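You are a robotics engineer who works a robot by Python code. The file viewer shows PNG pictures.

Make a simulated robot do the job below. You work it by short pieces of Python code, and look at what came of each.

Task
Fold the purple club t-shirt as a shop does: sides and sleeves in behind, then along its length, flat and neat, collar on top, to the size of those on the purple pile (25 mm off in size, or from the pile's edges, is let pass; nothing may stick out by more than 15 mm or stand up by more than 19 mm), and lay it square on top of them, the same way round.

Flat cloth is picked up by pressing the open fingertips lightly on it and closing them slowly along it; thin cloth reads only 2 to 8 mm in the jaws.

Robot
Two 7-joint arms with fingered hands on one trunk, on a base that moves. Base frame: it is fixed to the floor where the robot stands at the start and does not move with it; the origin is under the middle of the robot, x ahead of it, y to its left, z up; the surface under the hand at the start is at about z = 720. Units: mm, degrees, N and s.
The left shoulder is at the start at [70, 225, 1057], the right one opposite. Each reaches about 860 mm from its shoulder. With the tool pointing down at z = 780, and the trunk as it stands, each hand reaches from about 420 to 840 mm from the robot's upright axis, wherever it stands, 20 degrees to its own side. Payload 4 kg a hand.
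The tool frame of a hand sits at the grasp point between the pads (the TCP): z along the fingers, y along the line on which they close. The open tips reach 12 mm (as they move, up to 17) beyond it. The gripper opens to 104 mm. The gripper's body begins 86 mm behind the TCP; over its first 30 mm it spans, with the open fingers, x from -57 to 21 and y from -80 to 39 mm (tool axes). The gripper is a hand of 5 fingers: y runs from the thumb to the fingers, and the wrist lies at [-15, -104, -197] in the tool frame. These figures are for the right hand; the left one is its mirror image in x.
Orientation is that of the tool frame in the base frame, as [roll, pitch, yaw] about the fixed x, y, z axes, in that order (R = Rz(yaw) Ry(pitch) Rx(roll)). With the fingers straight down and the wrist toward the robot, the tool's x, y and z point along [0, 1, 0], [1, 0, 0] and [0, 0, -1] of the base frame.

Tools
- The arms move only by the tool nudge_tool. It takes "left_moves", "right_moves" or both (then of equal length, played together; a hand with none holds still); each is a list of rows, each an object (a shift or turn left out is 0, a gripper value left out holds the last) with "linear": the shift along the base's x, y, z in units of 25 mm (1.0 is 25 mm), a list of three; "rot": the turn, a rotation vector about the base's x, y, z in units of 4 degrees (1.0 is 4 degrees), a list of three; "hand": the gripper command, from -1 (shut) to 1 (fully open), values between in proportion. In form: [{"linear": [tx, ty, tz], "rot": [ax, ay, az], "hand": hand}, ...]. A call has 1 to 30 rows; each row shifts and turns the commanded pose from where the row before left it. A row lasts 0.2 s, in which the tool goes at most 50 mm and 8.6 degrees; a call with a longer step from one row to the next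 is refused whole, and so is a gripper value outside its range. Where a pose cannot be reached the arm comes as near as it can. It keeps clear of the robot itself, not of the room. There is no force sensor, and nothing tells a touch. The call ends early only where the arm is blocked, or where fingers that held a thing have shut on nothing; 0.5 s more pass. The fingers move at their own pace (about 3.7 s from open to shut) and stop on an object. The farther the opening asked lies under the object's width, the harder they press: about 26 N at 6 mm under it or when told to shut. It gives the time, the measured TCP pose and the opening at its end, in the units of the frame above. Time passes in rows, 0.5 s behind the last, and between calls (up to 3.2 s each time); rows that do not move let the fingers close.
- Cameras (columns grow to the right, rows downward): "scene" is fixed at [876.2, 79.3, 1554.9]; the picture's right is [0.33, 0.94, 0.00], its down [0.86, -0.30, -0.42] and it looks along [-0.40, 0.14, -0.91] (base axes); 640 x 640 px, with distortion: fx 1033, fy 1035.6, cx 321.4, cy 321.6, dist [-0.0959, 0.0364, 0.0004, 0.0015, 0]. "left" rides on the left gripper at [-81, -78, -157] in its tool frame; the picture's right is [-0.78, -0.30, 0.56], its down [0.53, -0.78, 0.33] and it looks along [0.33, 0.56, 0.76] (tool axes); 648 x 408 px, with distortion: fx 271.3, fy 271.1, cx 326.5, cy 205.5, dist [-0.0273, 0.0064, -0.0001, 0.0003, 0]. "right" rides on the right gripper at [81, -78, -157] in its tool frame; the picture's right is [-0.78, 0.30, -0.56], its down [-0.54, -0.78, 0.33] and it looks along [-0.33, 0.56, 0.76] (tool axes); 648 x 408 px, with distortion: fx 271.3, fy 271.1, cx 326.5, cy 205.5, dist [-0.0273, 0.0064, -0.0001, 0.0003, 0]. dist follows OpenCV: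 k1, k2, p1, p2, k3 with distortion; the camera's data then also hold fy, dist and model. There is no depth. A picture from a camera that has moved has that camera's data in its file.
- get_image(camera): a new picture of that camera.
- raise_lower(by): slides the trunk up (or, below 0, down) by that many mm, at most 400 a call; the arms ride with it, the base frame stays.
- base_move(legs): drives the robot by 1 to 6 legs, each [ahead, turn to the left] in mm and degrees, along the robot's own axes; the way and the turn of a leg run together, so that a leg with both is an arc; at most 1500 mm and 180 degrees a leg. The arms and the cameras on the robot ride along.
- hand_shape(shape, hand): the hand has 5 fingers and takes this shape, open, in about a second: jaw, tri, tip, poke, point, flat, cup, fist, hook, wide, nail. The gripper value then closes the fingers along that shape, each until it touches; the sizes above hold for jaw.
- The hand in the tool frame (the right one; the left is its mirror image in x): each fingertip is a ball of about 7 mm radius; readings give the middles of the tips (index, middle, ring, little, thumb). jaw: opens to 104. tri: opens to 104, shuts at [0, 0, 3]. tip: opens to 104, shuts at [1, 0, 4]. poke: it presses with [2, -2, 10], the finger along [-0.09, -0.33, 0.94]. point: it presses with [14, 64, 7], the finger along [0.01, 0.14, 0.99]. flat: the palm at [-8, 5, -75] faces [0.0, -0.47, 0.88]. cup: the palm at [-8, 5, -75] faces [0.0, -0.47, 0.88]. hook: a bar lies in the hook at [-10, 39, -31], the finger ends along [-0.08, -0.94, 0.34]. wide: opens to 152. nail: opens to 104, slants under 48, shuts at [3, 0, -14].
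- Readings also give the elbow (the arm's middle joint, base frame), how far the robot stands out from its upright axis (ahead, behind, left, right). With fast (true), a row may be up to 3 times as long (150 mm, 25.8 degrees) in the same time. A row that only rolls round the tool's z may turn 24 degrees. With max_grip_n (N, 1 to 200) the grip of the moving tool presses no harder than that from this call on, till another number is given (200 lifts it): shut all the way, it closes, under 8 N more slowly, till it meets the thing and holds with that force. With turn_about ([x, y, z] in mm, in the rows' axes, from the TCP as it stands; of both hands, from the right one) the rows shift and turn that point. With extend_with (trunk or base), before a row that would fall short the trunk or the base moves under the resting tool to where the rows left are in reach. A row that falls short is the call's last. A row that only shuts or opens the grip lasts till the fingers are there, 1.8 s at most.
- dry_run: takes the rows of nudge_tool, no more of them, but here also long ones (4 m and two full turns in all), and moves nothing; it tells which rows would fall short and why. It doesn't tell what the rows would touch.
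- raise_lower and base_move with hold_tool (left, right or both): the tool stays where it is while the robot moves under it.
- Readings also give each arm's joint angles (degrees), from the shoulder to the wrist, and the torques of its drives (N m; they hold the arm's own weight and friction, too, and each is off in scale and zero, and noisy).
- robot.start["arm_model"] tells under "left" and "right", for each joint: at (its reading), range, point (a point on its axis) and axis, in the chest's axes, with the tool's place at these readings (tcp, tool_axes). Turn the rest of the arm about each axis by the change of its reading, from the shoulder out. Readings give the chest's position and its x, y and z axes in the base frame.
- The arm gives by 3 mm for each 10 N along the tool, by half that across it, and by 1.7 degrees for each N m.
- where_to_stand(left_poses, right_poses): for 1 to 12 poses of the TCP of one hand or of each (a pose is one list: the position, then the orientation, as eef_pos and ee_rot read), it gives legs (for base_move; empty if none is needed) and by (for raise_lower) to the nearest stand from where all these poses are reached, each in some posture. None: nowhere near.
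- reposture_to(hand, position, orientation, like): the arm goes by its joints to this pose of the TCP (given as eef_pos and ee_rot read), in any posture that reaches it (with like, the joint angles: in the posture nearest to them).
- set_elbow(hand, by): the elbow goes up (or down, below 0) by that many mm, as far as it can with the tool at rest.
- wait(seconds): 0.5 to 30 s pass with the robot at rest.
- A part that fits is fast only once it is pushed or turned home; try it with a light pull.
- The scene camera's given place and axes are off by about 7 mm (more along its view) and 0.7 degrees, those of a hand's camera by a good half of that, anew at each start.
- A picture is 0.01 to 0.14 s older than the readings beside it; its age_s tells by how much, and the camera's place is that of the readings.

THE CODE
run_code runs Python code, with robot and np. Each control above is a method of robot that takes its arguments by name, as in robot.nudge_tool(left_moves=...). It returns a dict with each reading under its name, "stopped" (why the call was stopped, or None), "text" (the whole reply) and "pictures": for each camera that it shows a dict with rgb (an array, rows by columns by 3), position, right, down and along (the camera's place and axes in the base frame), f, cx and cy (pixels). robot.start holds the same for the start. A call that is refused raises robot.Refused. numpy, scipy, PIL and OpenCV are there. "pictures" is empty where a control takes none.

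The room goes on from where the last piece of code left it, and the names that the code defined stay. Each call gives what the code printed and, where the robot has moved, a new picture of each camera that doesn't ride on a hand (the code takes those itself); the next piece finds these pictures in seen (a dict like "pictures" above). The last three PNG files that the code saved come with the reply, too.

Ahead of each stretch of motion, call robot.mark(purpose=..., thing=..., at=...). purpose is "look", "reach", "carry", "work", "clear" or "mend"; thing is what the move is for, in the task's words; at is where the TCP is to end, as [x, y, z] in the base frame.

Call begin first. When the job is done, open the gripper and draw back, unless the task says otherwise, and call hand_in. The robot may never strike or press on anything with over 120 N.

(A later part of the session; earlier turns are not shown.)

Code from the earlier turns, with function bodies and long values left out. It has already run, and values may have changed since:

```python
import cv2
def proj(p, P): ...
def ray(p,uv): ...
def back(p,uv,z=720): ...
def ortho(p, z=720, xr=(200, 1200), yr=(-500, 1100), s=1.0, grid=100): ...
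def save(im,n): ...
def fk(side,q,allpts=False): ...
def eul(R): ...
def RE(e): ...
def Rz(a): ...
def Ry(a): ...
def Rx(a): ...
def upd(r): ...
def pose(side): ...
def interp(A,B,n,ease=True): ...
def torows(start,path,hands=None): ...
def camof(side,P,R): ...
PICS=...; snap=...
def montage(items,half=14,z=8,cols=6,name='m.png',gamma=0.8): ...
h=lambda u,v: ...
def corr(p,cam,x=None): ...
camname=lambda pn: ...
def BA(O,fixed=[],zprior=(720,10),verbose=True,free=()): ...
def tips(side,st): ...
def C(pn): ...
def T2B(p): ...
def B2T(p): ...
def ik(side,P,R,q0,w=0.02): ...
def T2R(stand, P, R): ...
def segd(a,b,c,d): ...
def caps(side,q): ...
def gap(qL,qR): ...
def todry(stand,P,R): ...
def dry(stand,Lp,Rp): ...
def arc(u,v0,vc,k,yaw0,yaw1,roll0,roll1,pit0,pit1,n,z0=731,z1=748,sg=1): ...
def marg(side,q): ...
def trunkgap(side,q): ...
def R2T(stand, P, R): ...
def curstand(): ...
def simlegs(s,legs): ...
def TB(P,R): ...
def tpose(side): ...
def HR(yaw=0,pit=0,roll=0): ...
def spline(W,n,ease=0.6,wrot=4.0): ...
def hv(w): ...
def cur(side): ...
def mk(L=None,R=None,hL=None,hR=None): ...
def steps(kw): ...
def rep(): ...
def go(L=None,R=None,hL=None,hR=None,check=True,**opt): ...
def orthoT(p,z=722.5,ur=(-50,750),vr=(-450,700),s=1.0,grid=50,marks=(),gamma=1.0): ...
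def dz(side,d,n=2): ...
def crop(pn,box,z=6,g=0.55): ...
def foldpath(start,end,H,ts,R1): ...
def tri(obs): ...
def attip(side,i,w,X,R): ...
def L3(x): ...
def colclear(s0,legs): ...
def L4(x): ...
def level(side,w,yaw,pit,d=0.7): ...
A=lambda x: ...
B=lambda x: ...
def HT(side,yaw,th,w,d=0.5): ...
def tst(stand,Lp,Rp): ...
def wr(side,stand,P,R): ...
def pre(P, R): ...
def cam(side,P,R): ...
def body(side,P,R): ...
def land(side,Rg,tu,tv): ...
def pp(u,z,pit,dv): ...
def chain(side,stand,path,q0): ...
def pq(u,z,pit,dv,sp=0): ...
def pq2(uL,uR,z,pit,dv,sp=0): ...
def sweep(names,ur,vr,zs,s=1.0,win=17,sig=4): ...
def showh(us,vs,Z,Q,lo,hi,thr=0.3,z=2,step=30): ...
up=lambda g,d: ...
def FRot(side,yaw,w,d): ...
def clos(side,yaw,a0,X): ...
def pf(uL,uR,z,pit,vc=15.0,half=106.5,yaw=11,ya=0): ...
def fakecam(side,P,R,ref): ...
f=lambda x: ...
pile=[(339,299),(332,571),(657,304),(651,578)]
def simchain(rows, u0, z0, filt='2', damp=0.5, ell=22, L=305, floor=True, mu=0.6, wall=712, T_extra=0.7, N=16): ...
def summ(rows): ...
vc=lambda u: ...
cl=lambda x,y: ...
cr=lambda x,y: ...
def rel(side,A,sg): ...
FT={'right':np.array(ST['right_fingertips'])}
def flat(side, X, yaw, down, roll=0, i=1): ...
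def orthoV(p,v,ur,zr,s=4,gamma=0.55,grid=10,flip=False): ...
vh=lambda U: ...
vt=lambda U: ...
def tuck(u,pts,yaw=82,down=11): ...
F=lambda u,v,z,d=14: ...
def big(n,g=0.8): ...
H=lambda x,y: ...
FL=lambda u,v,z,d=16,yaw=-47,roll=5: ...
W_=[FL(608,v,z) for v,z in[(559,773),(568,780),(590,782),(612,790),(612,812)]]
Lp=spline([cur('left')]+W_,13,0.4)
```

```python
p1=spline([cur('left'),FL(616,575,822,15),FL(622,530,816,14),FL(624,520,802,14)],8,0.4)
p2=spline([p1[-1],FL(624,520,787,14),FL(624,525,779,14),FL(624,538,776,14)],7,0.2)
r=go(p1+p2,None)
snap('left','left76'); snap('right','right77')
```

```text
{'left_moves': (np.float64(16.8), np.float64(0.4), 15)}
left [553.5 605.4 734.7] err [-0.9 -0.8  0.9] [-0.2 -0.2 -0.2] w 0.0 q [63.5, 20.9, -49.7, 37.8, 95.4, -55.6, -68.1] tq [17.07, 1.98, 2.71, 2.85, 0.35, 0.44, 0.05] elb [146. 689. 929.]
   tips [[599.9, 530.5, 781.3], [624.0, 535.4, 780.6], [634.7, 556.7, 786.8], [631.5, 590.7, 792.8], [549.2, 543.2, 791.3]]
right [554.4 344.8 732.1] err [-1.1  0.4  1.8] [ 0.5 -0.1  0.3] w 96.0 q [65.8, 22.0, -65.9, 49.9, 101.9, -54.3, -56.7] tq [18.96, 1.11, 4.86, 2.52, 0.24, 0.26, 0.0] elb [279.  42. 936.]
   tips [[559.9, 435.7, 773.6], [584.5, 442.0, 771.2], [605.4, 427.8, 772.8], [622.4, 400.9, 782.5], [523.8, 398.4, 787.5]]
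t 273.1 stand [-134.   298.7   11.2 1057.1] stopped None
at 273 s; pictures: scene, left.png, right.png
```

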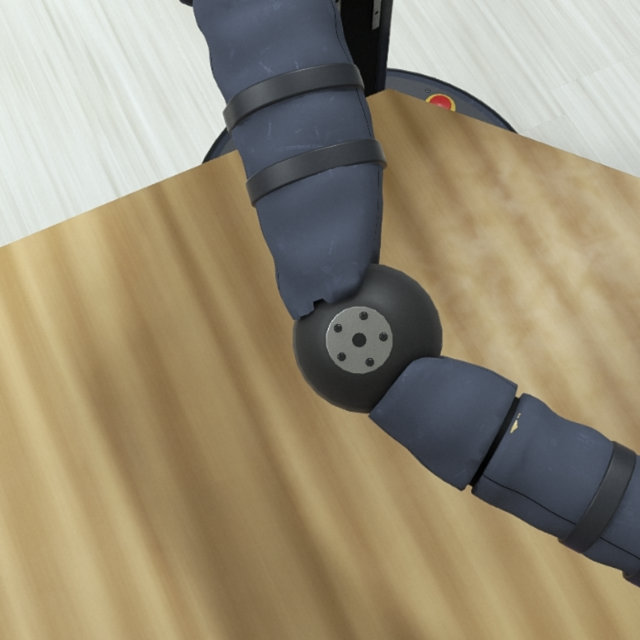

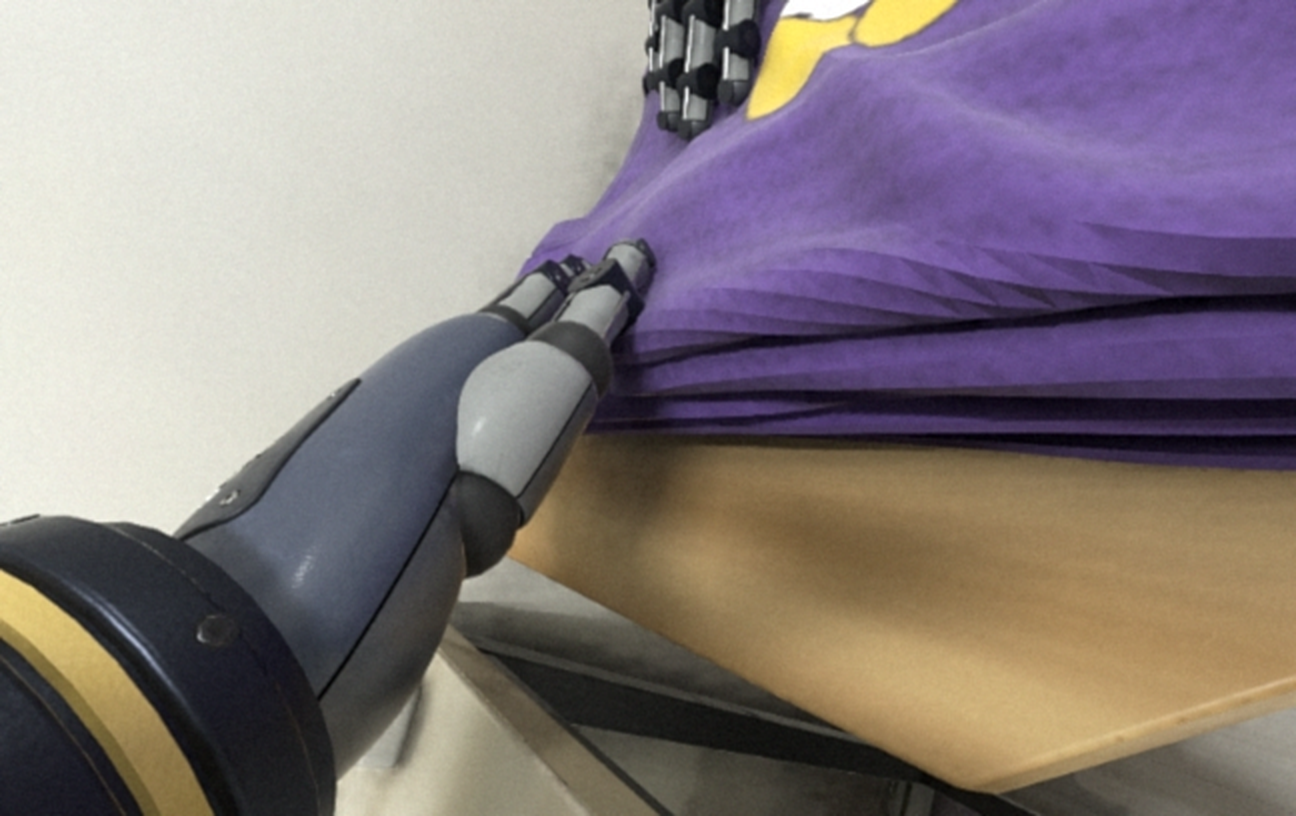

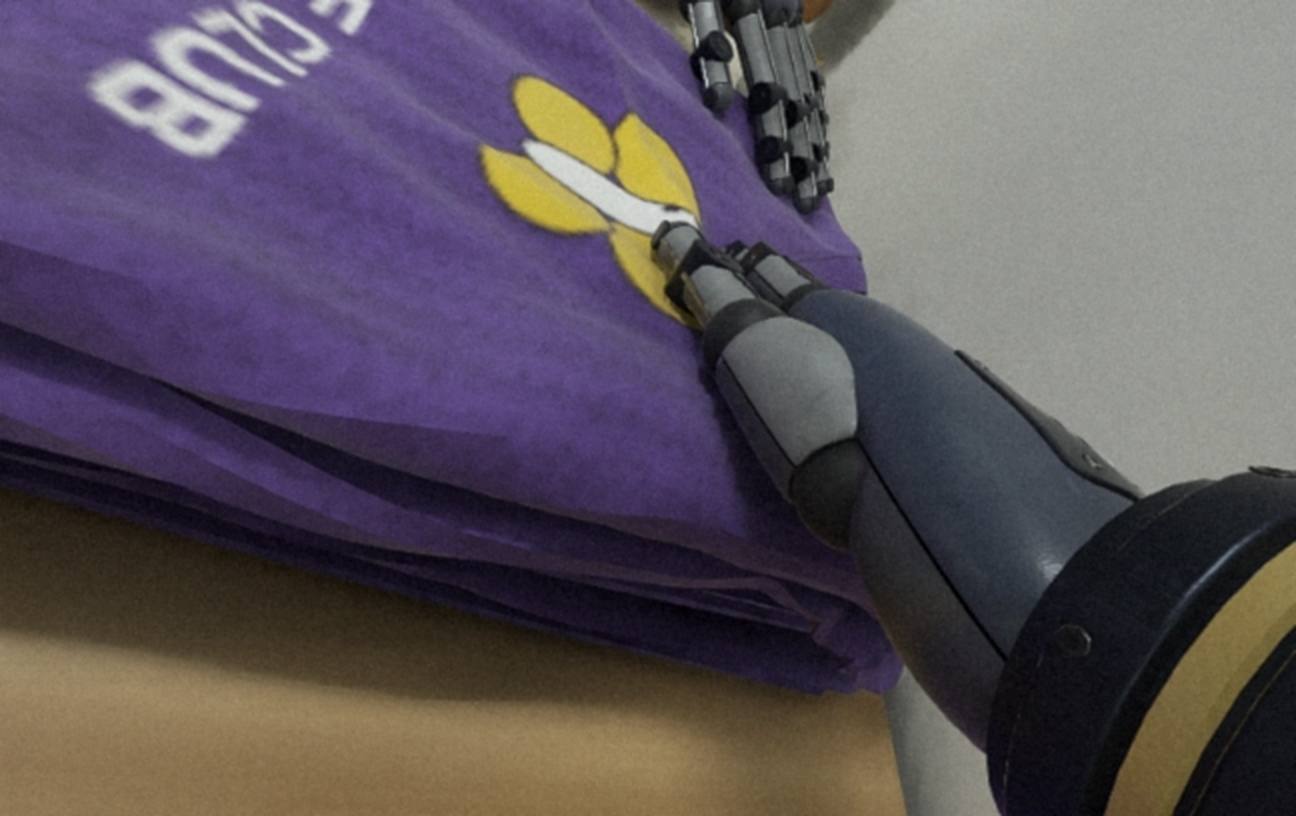

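```python
eL,eR=pf(440,440,905,8,439,140,8,1)
PL,RL=cur('left'); PR,RR=cur('right')
Lp=spline([(PL,RL),(PL+[-2,0,30],RL),eL],18,0.6); Rp=spline([(PR,RR),(PR+[-2,0,30],RR),eR],18,0.6)
for a,b in list(zip(Lp,Rp))[::2]:
    tl=a[0]+FT['left']@a[1].T; tr=b[0]+FT['right']@b[1].T
    print(tl[:,2].min().round(),tr[:,2].min().round(),tl[:,0].max().round(),tr[:,0].max().round(),np.linalg.norm(tl[:,None]-tr[None],axis=2).min().round(),np.linalg.norm(body('left',*a)-body('right',*b)).round() if np.ndim(body('left',*a))==1 else np.linalg.norm(body('left',*a)[:,None]-body('right',*b)[None],axis=2).min().round())
robot.mark(purpose='look',thing='purple club t-shirt',at=T2B(eL[0]).round().tolist())
r=go(Lp,Rp)
snap('left','left77'); snap('right','right78')
```

```text
782.0 774.0 636.0 623.0 92.0 396.0
799.0 797.0 634.0 622.0 91.0 395.0
820.0 822.0 634.0 625.0 100.0 365.0
844.0 851.0 631.0 623.0 116.0 323.0
868.0 879.0 621.0 613.0 134.0 276.0
891.0 904.0 603.0 601.0 151.0 230.0
910.0 921.0 582.0 583.0 161.0 189.0
924.0 931.0 562.0 564.0 171.0 157.0
933.0 935.0 545.0 549.0 180.0 136.0
{'left_moves': (np.float64(16.2), np.float64(3.6), 18), 'right_moves': (np.float64(16.7), np.float64(5.7), 18)}
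left [436.8 579.4 905.8] err [-0.8  0.4  0.8] [ 0.1 -0.1 -0. ] w 0.0 q [72.2, 44.2, -60.6, 103.1, 54.4, -72.2, 34.9] tq [13.79, 0.93, 5.95, 0.68, -0.55, 0.8, 0.02] elb [ 78. 791. 990.]
   tips [[526.4, 555.2, 942.2], [539.4, 576.6, 939.9], [535.1, 599.4, 945.9], [510.9, 623.0, 953.6], [481.4, 532.9, 960.1]]
right [441.1 299.2 905.9] err [-1.3  0.2  0.9] [-0.2 -0.   0. ] w 0.0 q [84.3, 37.1, -77.5, 113.7, 45.4, -90.0, 73.8] tq [16.85, -0.61, 7.24, -0.13, -0.88, 0.22, 0.01] elb [ 280.  -36. 1033.]
   tips [[529.8, 327.3, 943.0], [543.9, 304.6, 941.2], [538.5, 281.9, 943.1], [519.7, 256.8, 954.3], [482.8, 348.3, 958.2]]
t 277.3 stand [-134.   298.7   11.2 1056.4] stopped None
at 277 s; pictures: scene, left.png, right.png
```

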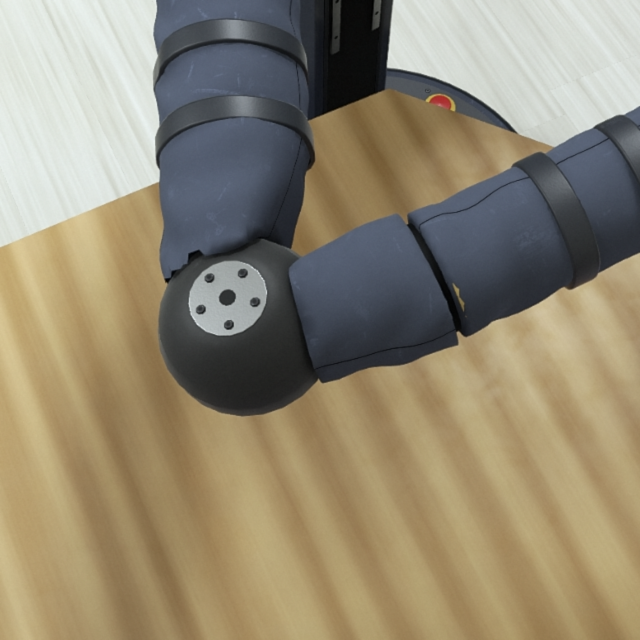

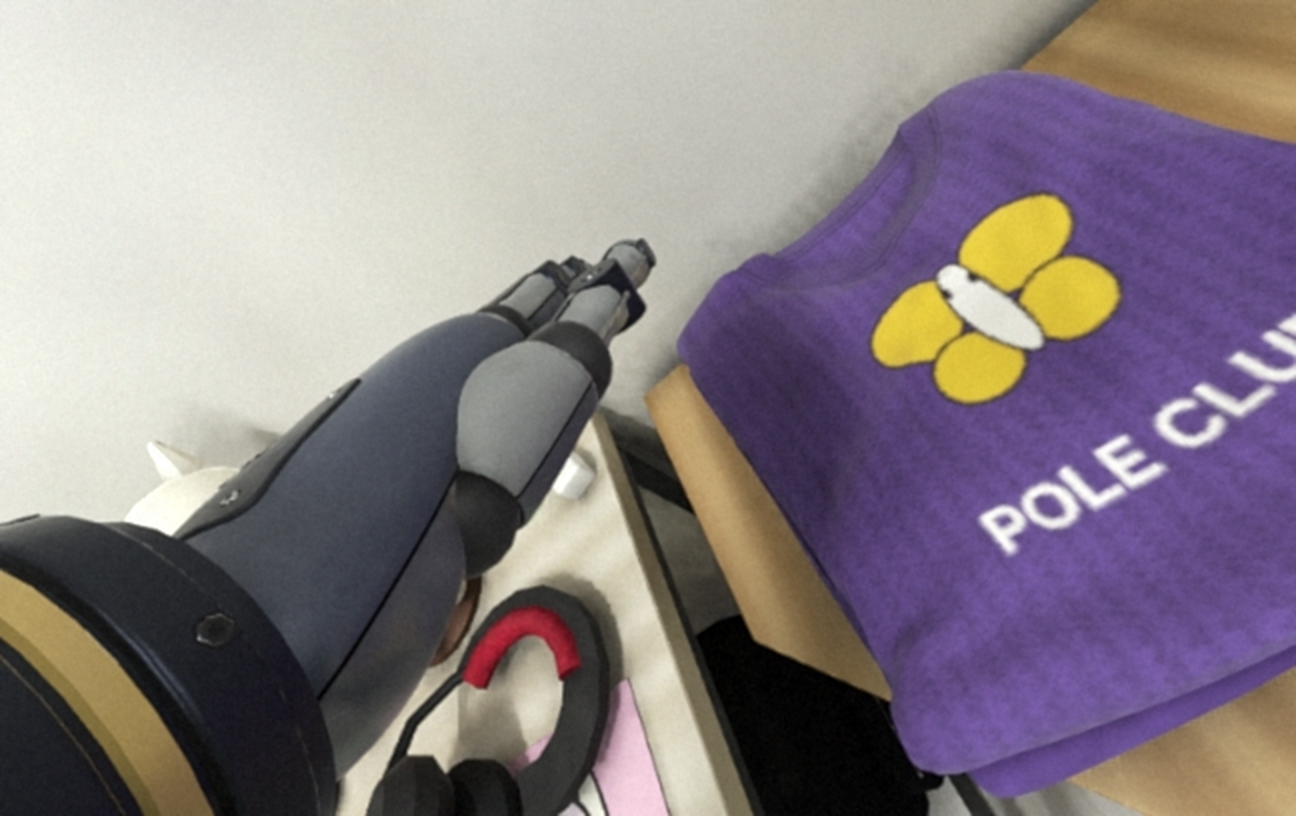

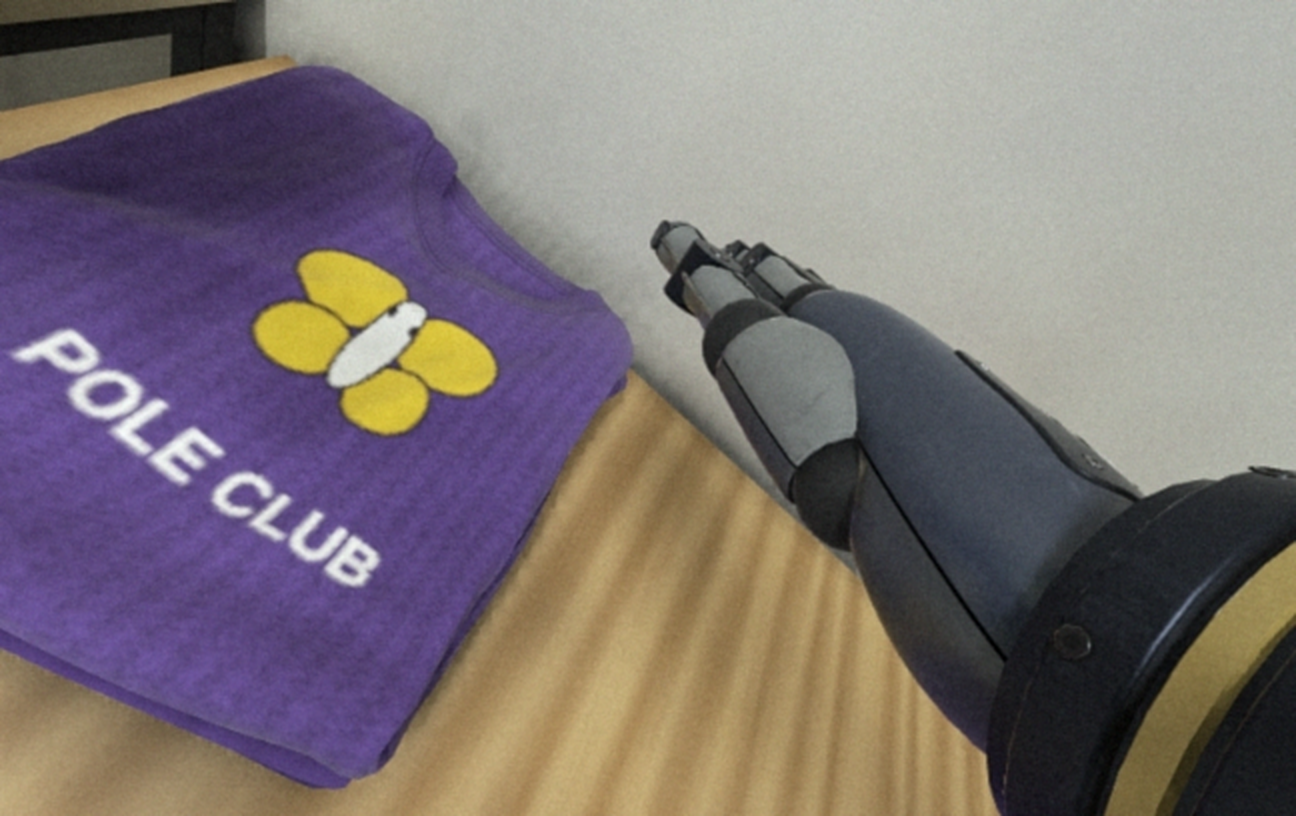

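```python
def avg(cam,name,n=6):
    ps=[robot.get_image(camera=cam)['pictures'][cam] for _ in range(n)]
    p=dict(ps[-1]); p['rgb']=np.mean([q['rgb'].astype(np.float32) for q in ps],0).round().astype(np.uint8); PICS[name]=p
avg('left','left77a'); avg('right','right78a')
us,vs,Z,Q=sweep(['left77a','right78a'],(320,680),(280,600),np.arange(760,815,1.0))
save(showh(us,vs,Z,Q,770,805,0.3,3,20),'a.png')
save(np.hstack([orthoT(C('left77a'),780,(300,700),(260,620),2,gamma=0.7,grid=20,marks=pile),orthoT(C('right78a'),780,(300,700),(260,620),2,gamma=0.7,grid=20,marks=pile)]),'b.png')
m=Q>0.5; print(np.percentile(Z[m],[5,25,50,75,90,95,99]))
```

```text
[766. 776. 783. 788. 792. 796. 808.]
at 277 s; pictures: a.png, b.png
```

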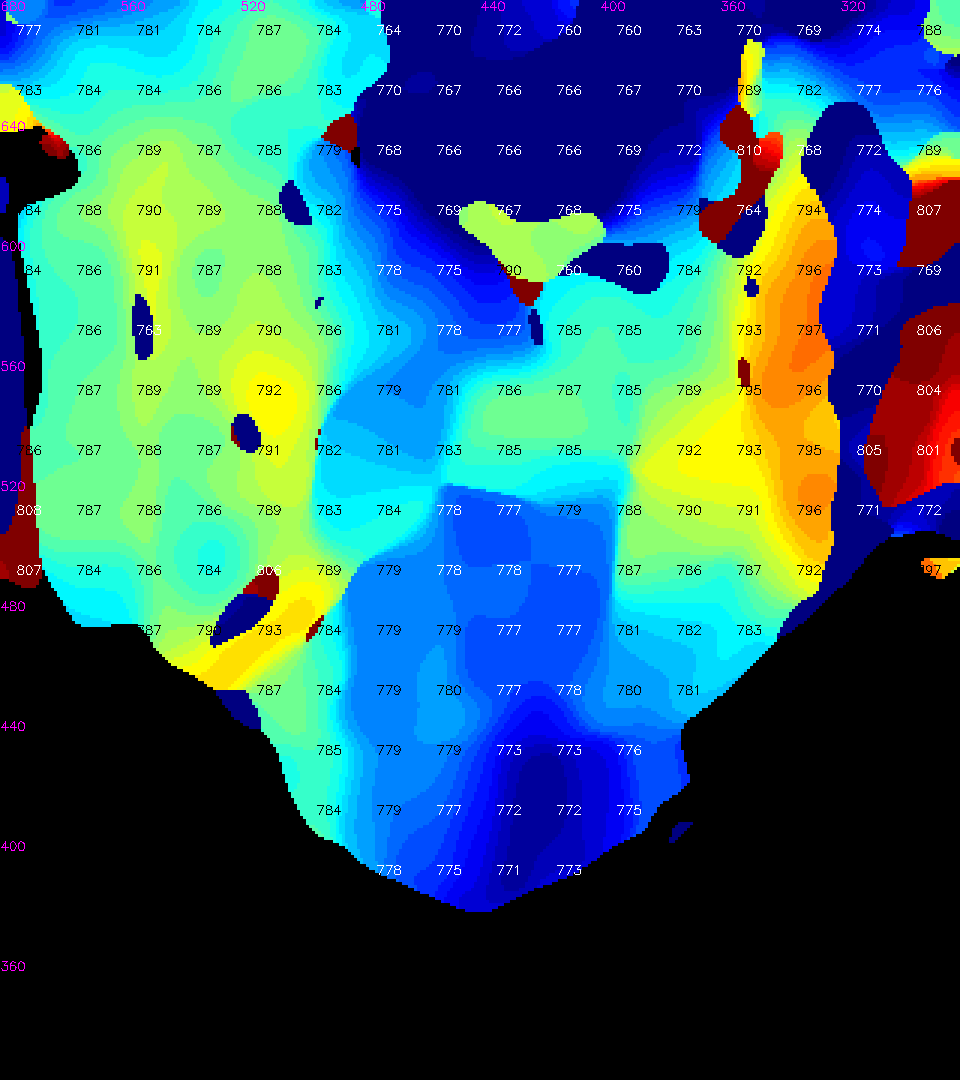

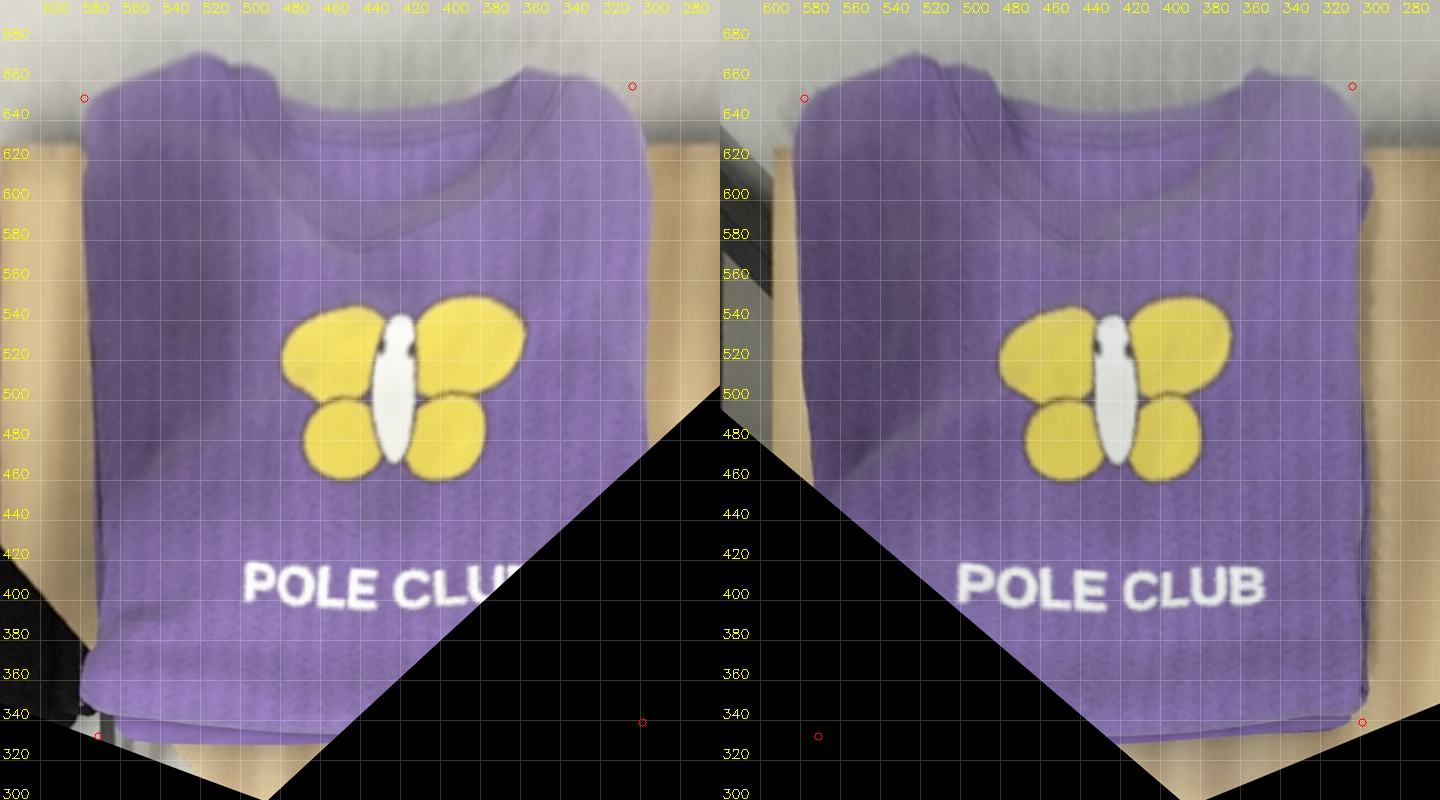

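```python
def pat(uL,vL,uR,vR,z,yaw=10,d=6,zR=None):
    return flat('left',[uL,vL,z],-yaw,d),flat('right',[uR,vR,z if zR is None else zR],yaw,d)
st=curstand()
for a in[(600,548,610,326,768),(505,540,525,324,768),(395,560,385,316,768)]:
    l,r_=pat(*a); print(a,wr('left',st,*l)[0],wr('right',st,*r_)[0],np.linalg.norm(body('left',*l)-body('right',*r_)).round())
    print((l[0]+FT['left']@l[1].T).round().tolist(),(r_[0]+FT['right']@r_[1].T).round().tolist(), body('left',*l).round(), body('right',*r_).round())
A=pat(600,548,610,326,768); B=pat(505,540,525,324,768); Cc=pat(395,560,385,316,768)
up=lambda p,h:(p[0]+[0,0,h],p[1])
Lp=spline([cur('left'),up(A[0],45),A[0]],10)+spline([A[0],up(A[0],35),up(B[0],35),B[0]],8)+spline([B[0],up(B[0],35),up(Cc[0],35),Cc[0]],8)
Rp=spline([cur('right'),up(A[1],45),A[1]],10)+spline([A[1],up(A[1],35),up(B[1],35),B[1]],8)+spline([B[1],up(B[1],35),up(Cc[1],35),Cc[1]],8)
print(robot.dry_run(**mk(Lp,Rp))['text'])
```

```text
(600, 548, 610, 326, 768) 499.0 464.0 111.0
[[586.0, 527.0, 771.0], [600.0, 548.0, 768.0], [595.0, 572.0, 772.0], [575.0, 598.0, 776.0], [536.0, 508.0, 777.0]] [[596.0, 347.0, 771.0], [610.0, 326.0, 768.0], [605.0, 302.0, 772.0], [585.0, 276.0, 776.0], [546.0, 366.0, 777.0]] [345. 492. 842.] [355. 382. 842.]
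(505, 540, 525, 324, 768) 414.0 397.0 107.0
[[491.0, 519.0, 771.0], [505.0, 540.0, 768.0], [500.0, 564.0, 772.0], [480.0, 590.0, 776.0], [441.0, 500.0, 777.0]] [[511.0, 345.0, 771.0], [525.0, 324.0, 768.0], [520.0, 300.0, 772.0], [500.0, 274.0, 776.0], [461.0, 364.0, 777.0]] [250. 484. 842.] [270. 380. 842.]
(395, 560, 385, 316, 768) 328.0 305.0 133.0
[[381.0, 539.0, 771.0], [395.0, 560.0, 768.0], [390.0, 584.0, 772.0], [370.0, 610.0, 776.0], [331.0, 520.0, 777.0]] [[371.0, 337.0, 771.0], [385.0, 316.0, 768.0], [380.0, 292.0, 772.0], [360.0, 266.0, 776.0], [321.0, 356.0, 777.0]] [140. 504. 842.] [130. 372. 842.]
every row is in reach
left fingertips at the last pose, as now bent (base frame): [[683.0, 705.0, 772.0], [695.0, 727.0, 772.0], [688.0, 749.0, 776.0], [662.0, 773.0, 776.0], [636.0, 679.0, 779.0]]
right fingertips at the last pose, as now bent (base frame): [[696.0, 501.0, 773.0], [714.0, 482.0, 772.0], [711.0, 458.0, 773.0], [694.0, 430.0, 777.0], [645.0, 515.0, 779.0]]
at 277 s; pictures: scene
```

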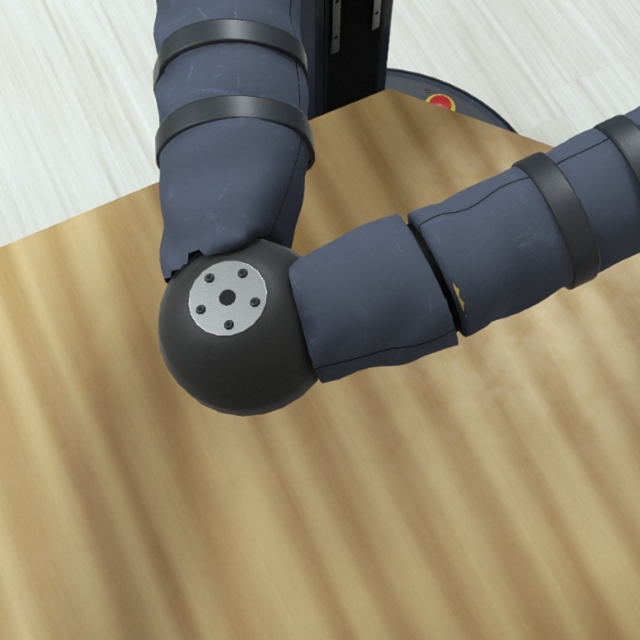

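```python
A=pat(600,543,612,331,768,7,6)
print(np.linalg.norm(body('left',*A[0])-body('right',*A[1])).round())
Lp=spline([cur('left'),up(A[0],50),A[0]],14,0.7); Rp=spline([cur('right'),up(A[1],50),A[1]],14,0.7)
Lp+=[Lp[-1]]*2; Rp+=[Rp[-1]]*2
robot.mark(purpose='work',thing='purple club t-shirt (pat the side creases flat)',at=T2B(A[1][0]).round().tolist())
r=go(Lp,Rp)
snap('left','left78'); snap('right','right79')
```

```text
75.0
{'left_moves': (np.float64(21.0), np.float64(1.8), 16), 'right_moves': (np.float64(21.2), np.float64(1.8), 16)}
left [507.8 543.8 716.2] err [-1.1 -0.3  2.9] [-0.2 -0.6 -0.1] w 0.0 q [50.0, 33.4, -64.8, 85.4, 18.7, -37.9, 46.9] tq [11.5, 2.42, 3.68, 2.7, -0.34, 0.22, 0.0] elb [ 73. 739. 880.]
   tips [[584.6, 522.1, 778.2], [597.9, 543.2, 776.1], [593.5, 566.1, 778.3], [569.8, 591.6, 778.4], [537.3, 499.8, 781.2]]
right [520.4 331.  717.5] err [-0.6  1.1  4.2] [ 0.  -0.9  0.4] w 0.0 q [63.5, 28.9, -89.2, 92.3, 4.5, -67.1, 89.2] tq [13.1, 0.93, 4.56, 1.97, 0.04, -0.14, -0.08] elb [264.   3. 924.]
   tips [[596.8, 352.9, 779.7], [610.7, 332.6, 776.5], [604.6, 308.8, 777.4], [583.3, 283.6, 781.6], [548.7, 376.4, 782.6]]
t 280.9 stand [-134.   298.7   11.2 1056.9] stopped None
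at 281 s; pictures: scene, left.png, right.png
```

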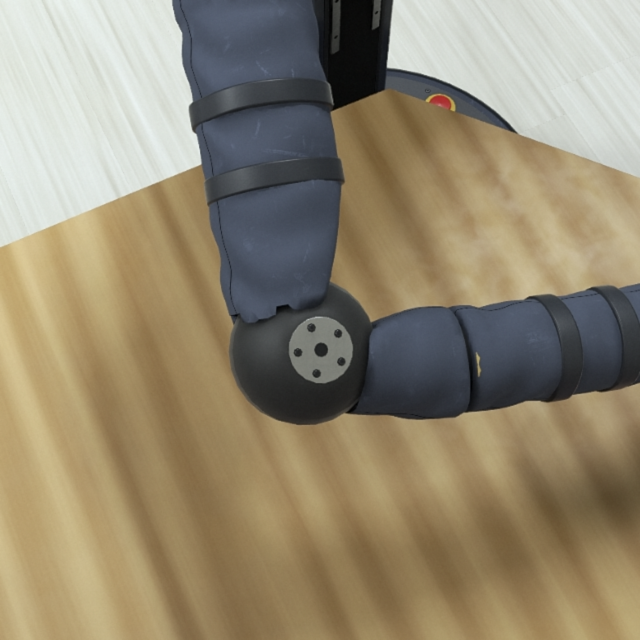

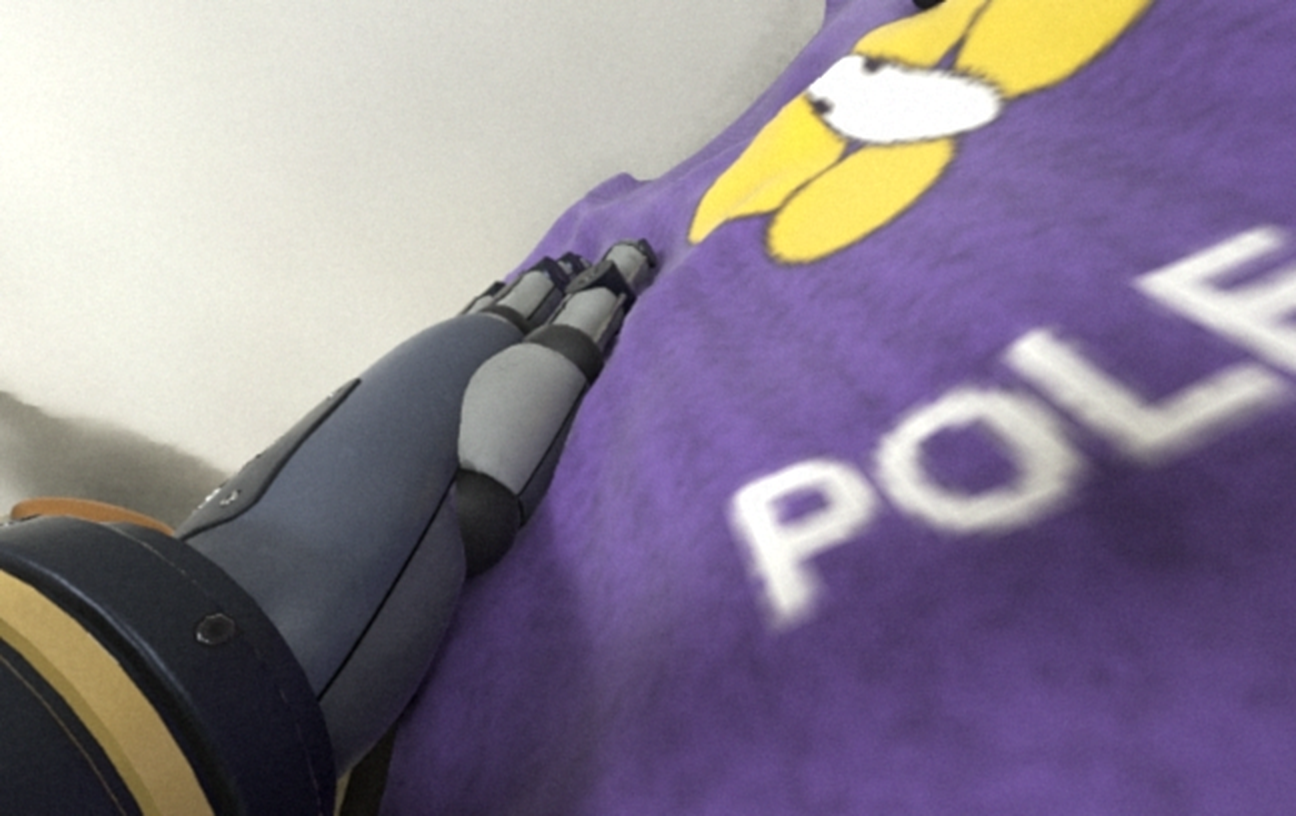

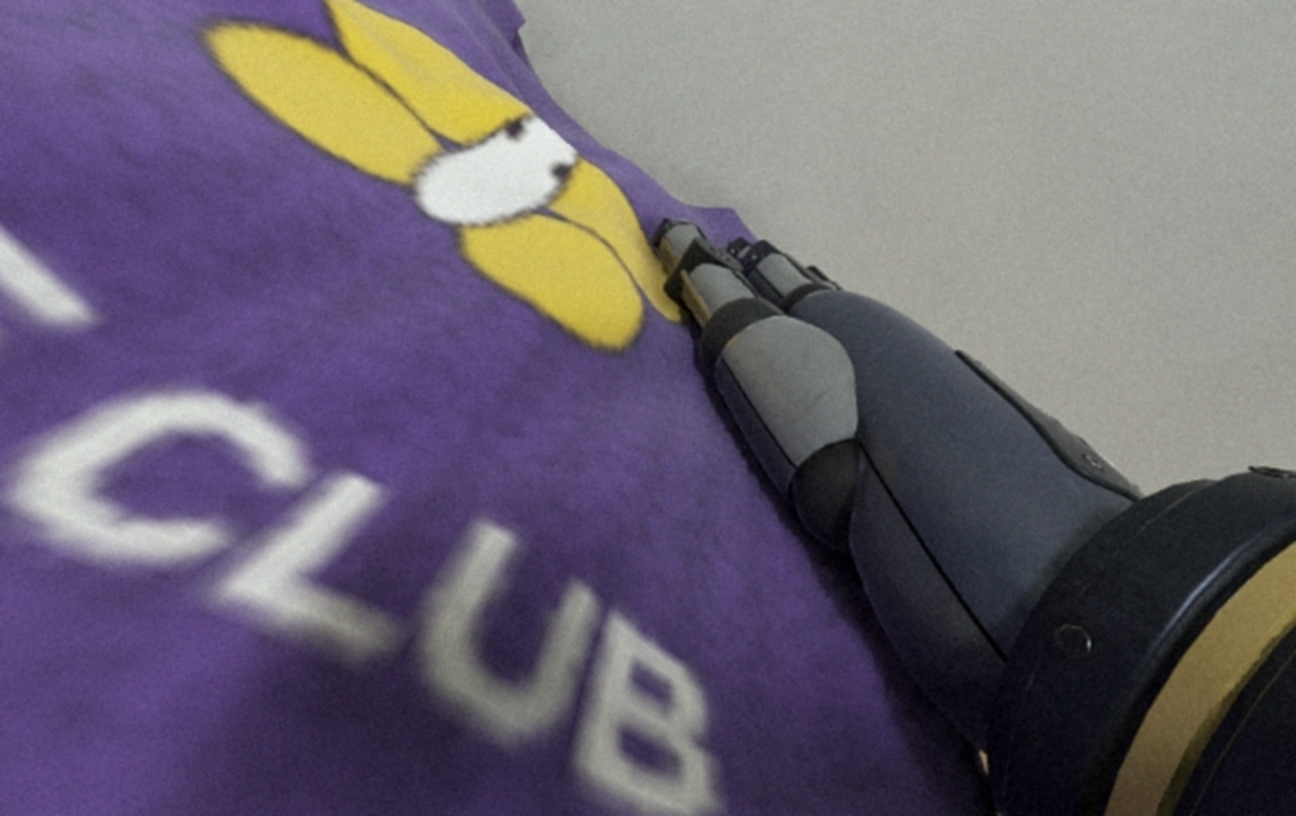

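```python
Cc=pat(408,550,398,322,768,7,6)
Lp=spline([cur('left'),up(A[0],42),up(Cc[0],55)],12,0.6); Rp=spline([cur('right'),up(A[1],42),up(Cc[1],55)],12,0.6)
robot.mark(purpose='work',thing='purple club t-shirt (pat the fold corners flat)',at=T2B(Cc[1][0]).round().tolist())
r=go(Lp,Rp)
snap('left','left79'); snap('right','right80')
```

```text
{'left_moves': (np.float64(31.5), np.float64(0.0), 12), 'right_moves': (np.float64(34.7), np.float64(0.0), 12)}
left [316.2 550.7 769.6] err [-0.8 -0.4  1.3] [-0.  -0.3 -0.1] w 0.0 q [36.2, 59.2, -60.8, 130.6, 9.3, -54.0, 61.9] tq [7.58, 5.06, 4.26, 3.27, -0.81, 0.5, 0.05] elb [-53. 823. 914.]
   tips [[393.6, 529.0, 828.2], [408.2, 551.1, 828.1], [402.2, 572.8, 831.3], [378.4, 598.3, 831.6], [344.9, 506.8, 835.3]]
right [305.7 321.7 769.3] err [-1.3  0.8  1. ] [-0.1 -0.2  0.3] w 0.0 q [59.7, 29.7, -95.4, 133.0, -1.9, -106.9, 96.4] tq [13.29, -0.12, 4.97, 2.88, -0.99, -0.16, 0.03] elb [253.  -3. 906.]
   tips [[383.8, 342.7, 827.5], [397.7, 322.5, 826.6], [389.5, 300.9, 823.5], [369.3, 274.3, 832.7], [335.2, 365.5, 835.2]]
t 284.3 stand [-134.   298.7   11.2 1057.1] stopped None
at 284 s; pictures: scene, left.png, right.png
```

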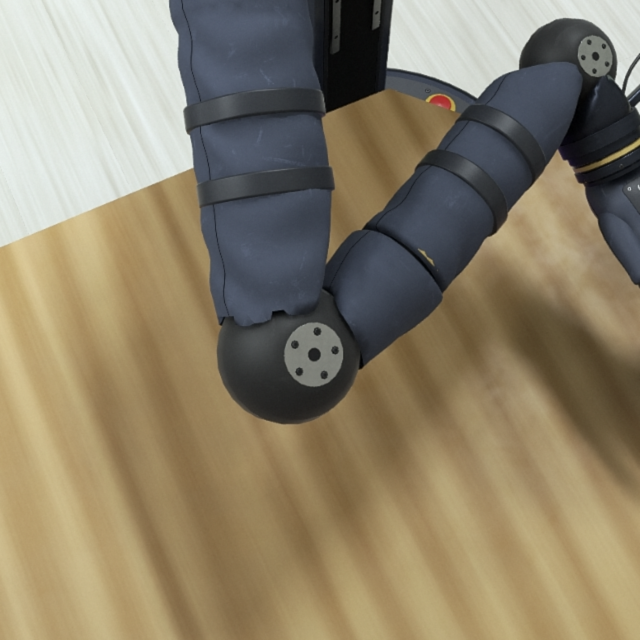

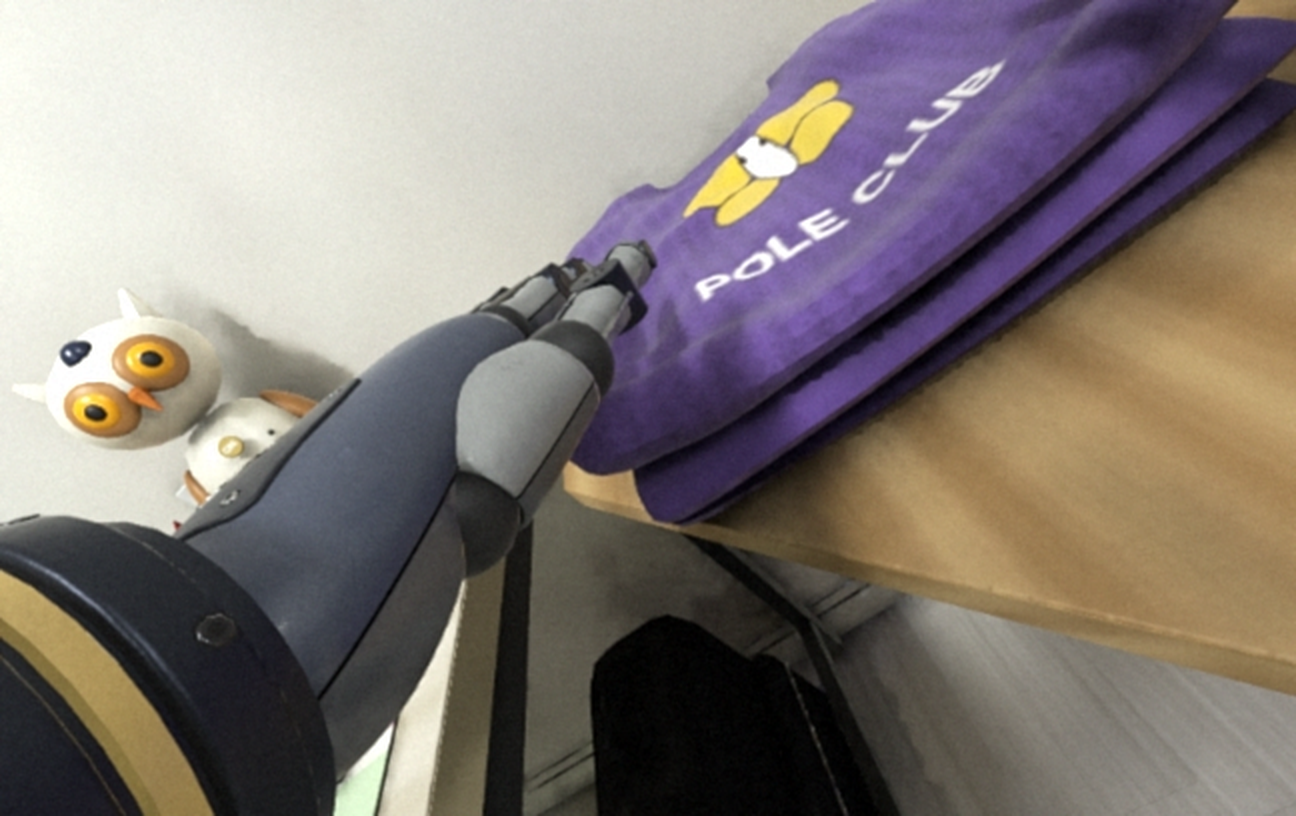

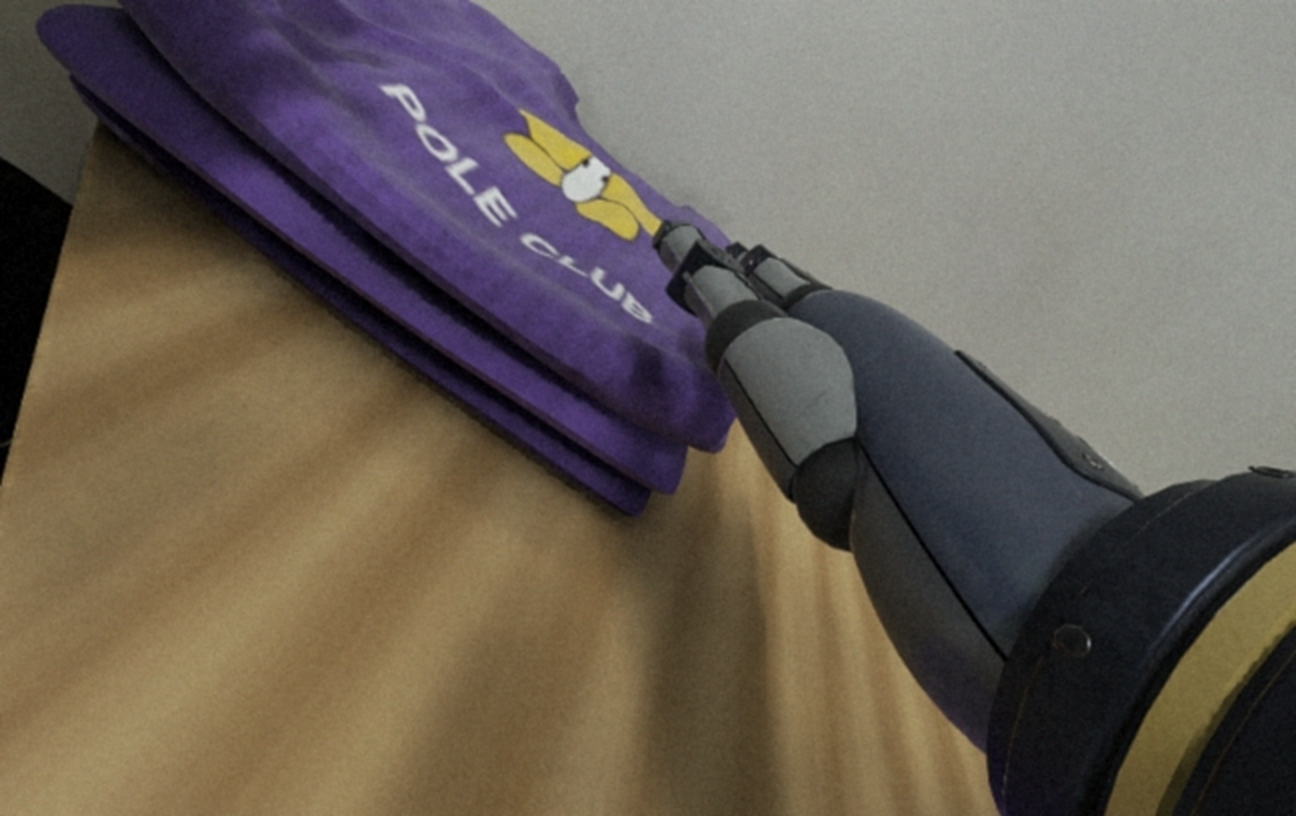

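```python
def orthoU(p,u,vr,zr,s=4,gamma=0.55,grid=10):
    vs=np.arange(vr[1],vr[0],-1/s); zs=np.arange(zr[1],zr[0],-1/s)
    Zz,V=np.meshgrid(zs,vs,indexing='ij'); U=np.full_like(V,u)
    uv=proj(p,T2B(np.stack([U,V,Zz],-1))).astype(np.float32)
    im=cv2.remap(p['rgb'],uv[...,0],uv[...,1],cv2.INTER_CUBIC); im=np.ascontiguousarray((255*(im/255.)**gamma).astype(np.uint8)); ov=im.copy()
    for z in range(zr[0],zr[1],grid):
        r=int((zr[1]-z)*s); cv2.line(ov,(0,r),(im.shape[1],r),(255,255,255),1)
        for a in(im,ov): cv2.putText(a,str(z),(2,r-2),0,0.45,(255,255,0),1)
    for v in range(vr[0],vr[1],20):
        c=int((vr[1]-v)*s); cv2.line(ov,(c,0),(c,im.shape[0]),(255,255,255),1)
        for a in(im,ov): cv2.putText(a,str(v),(c+2,12),0,0.45,(255,255,0),1)
    return cv2.addWeighted(im,0.85,ov,0.15,0)
avg('left','left79a'); avg('right','right80a')
print(B2T(C('left79')['position']).round(),B2T(C('right80')['position']).round())
save(np.vstack([orthoU(C(n),345,(280,600),(720,840)) for n in('left79a','right80a')]),'a.png')
save(np.vstack([orthoU(C(n),345,(280,600),(720,840)) for n in('left61','right61')]),'b.png')
```

```text
[175. 489. 886.] [161. 382. 884.]
at 284 s; pictures: a.png, b.png
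```

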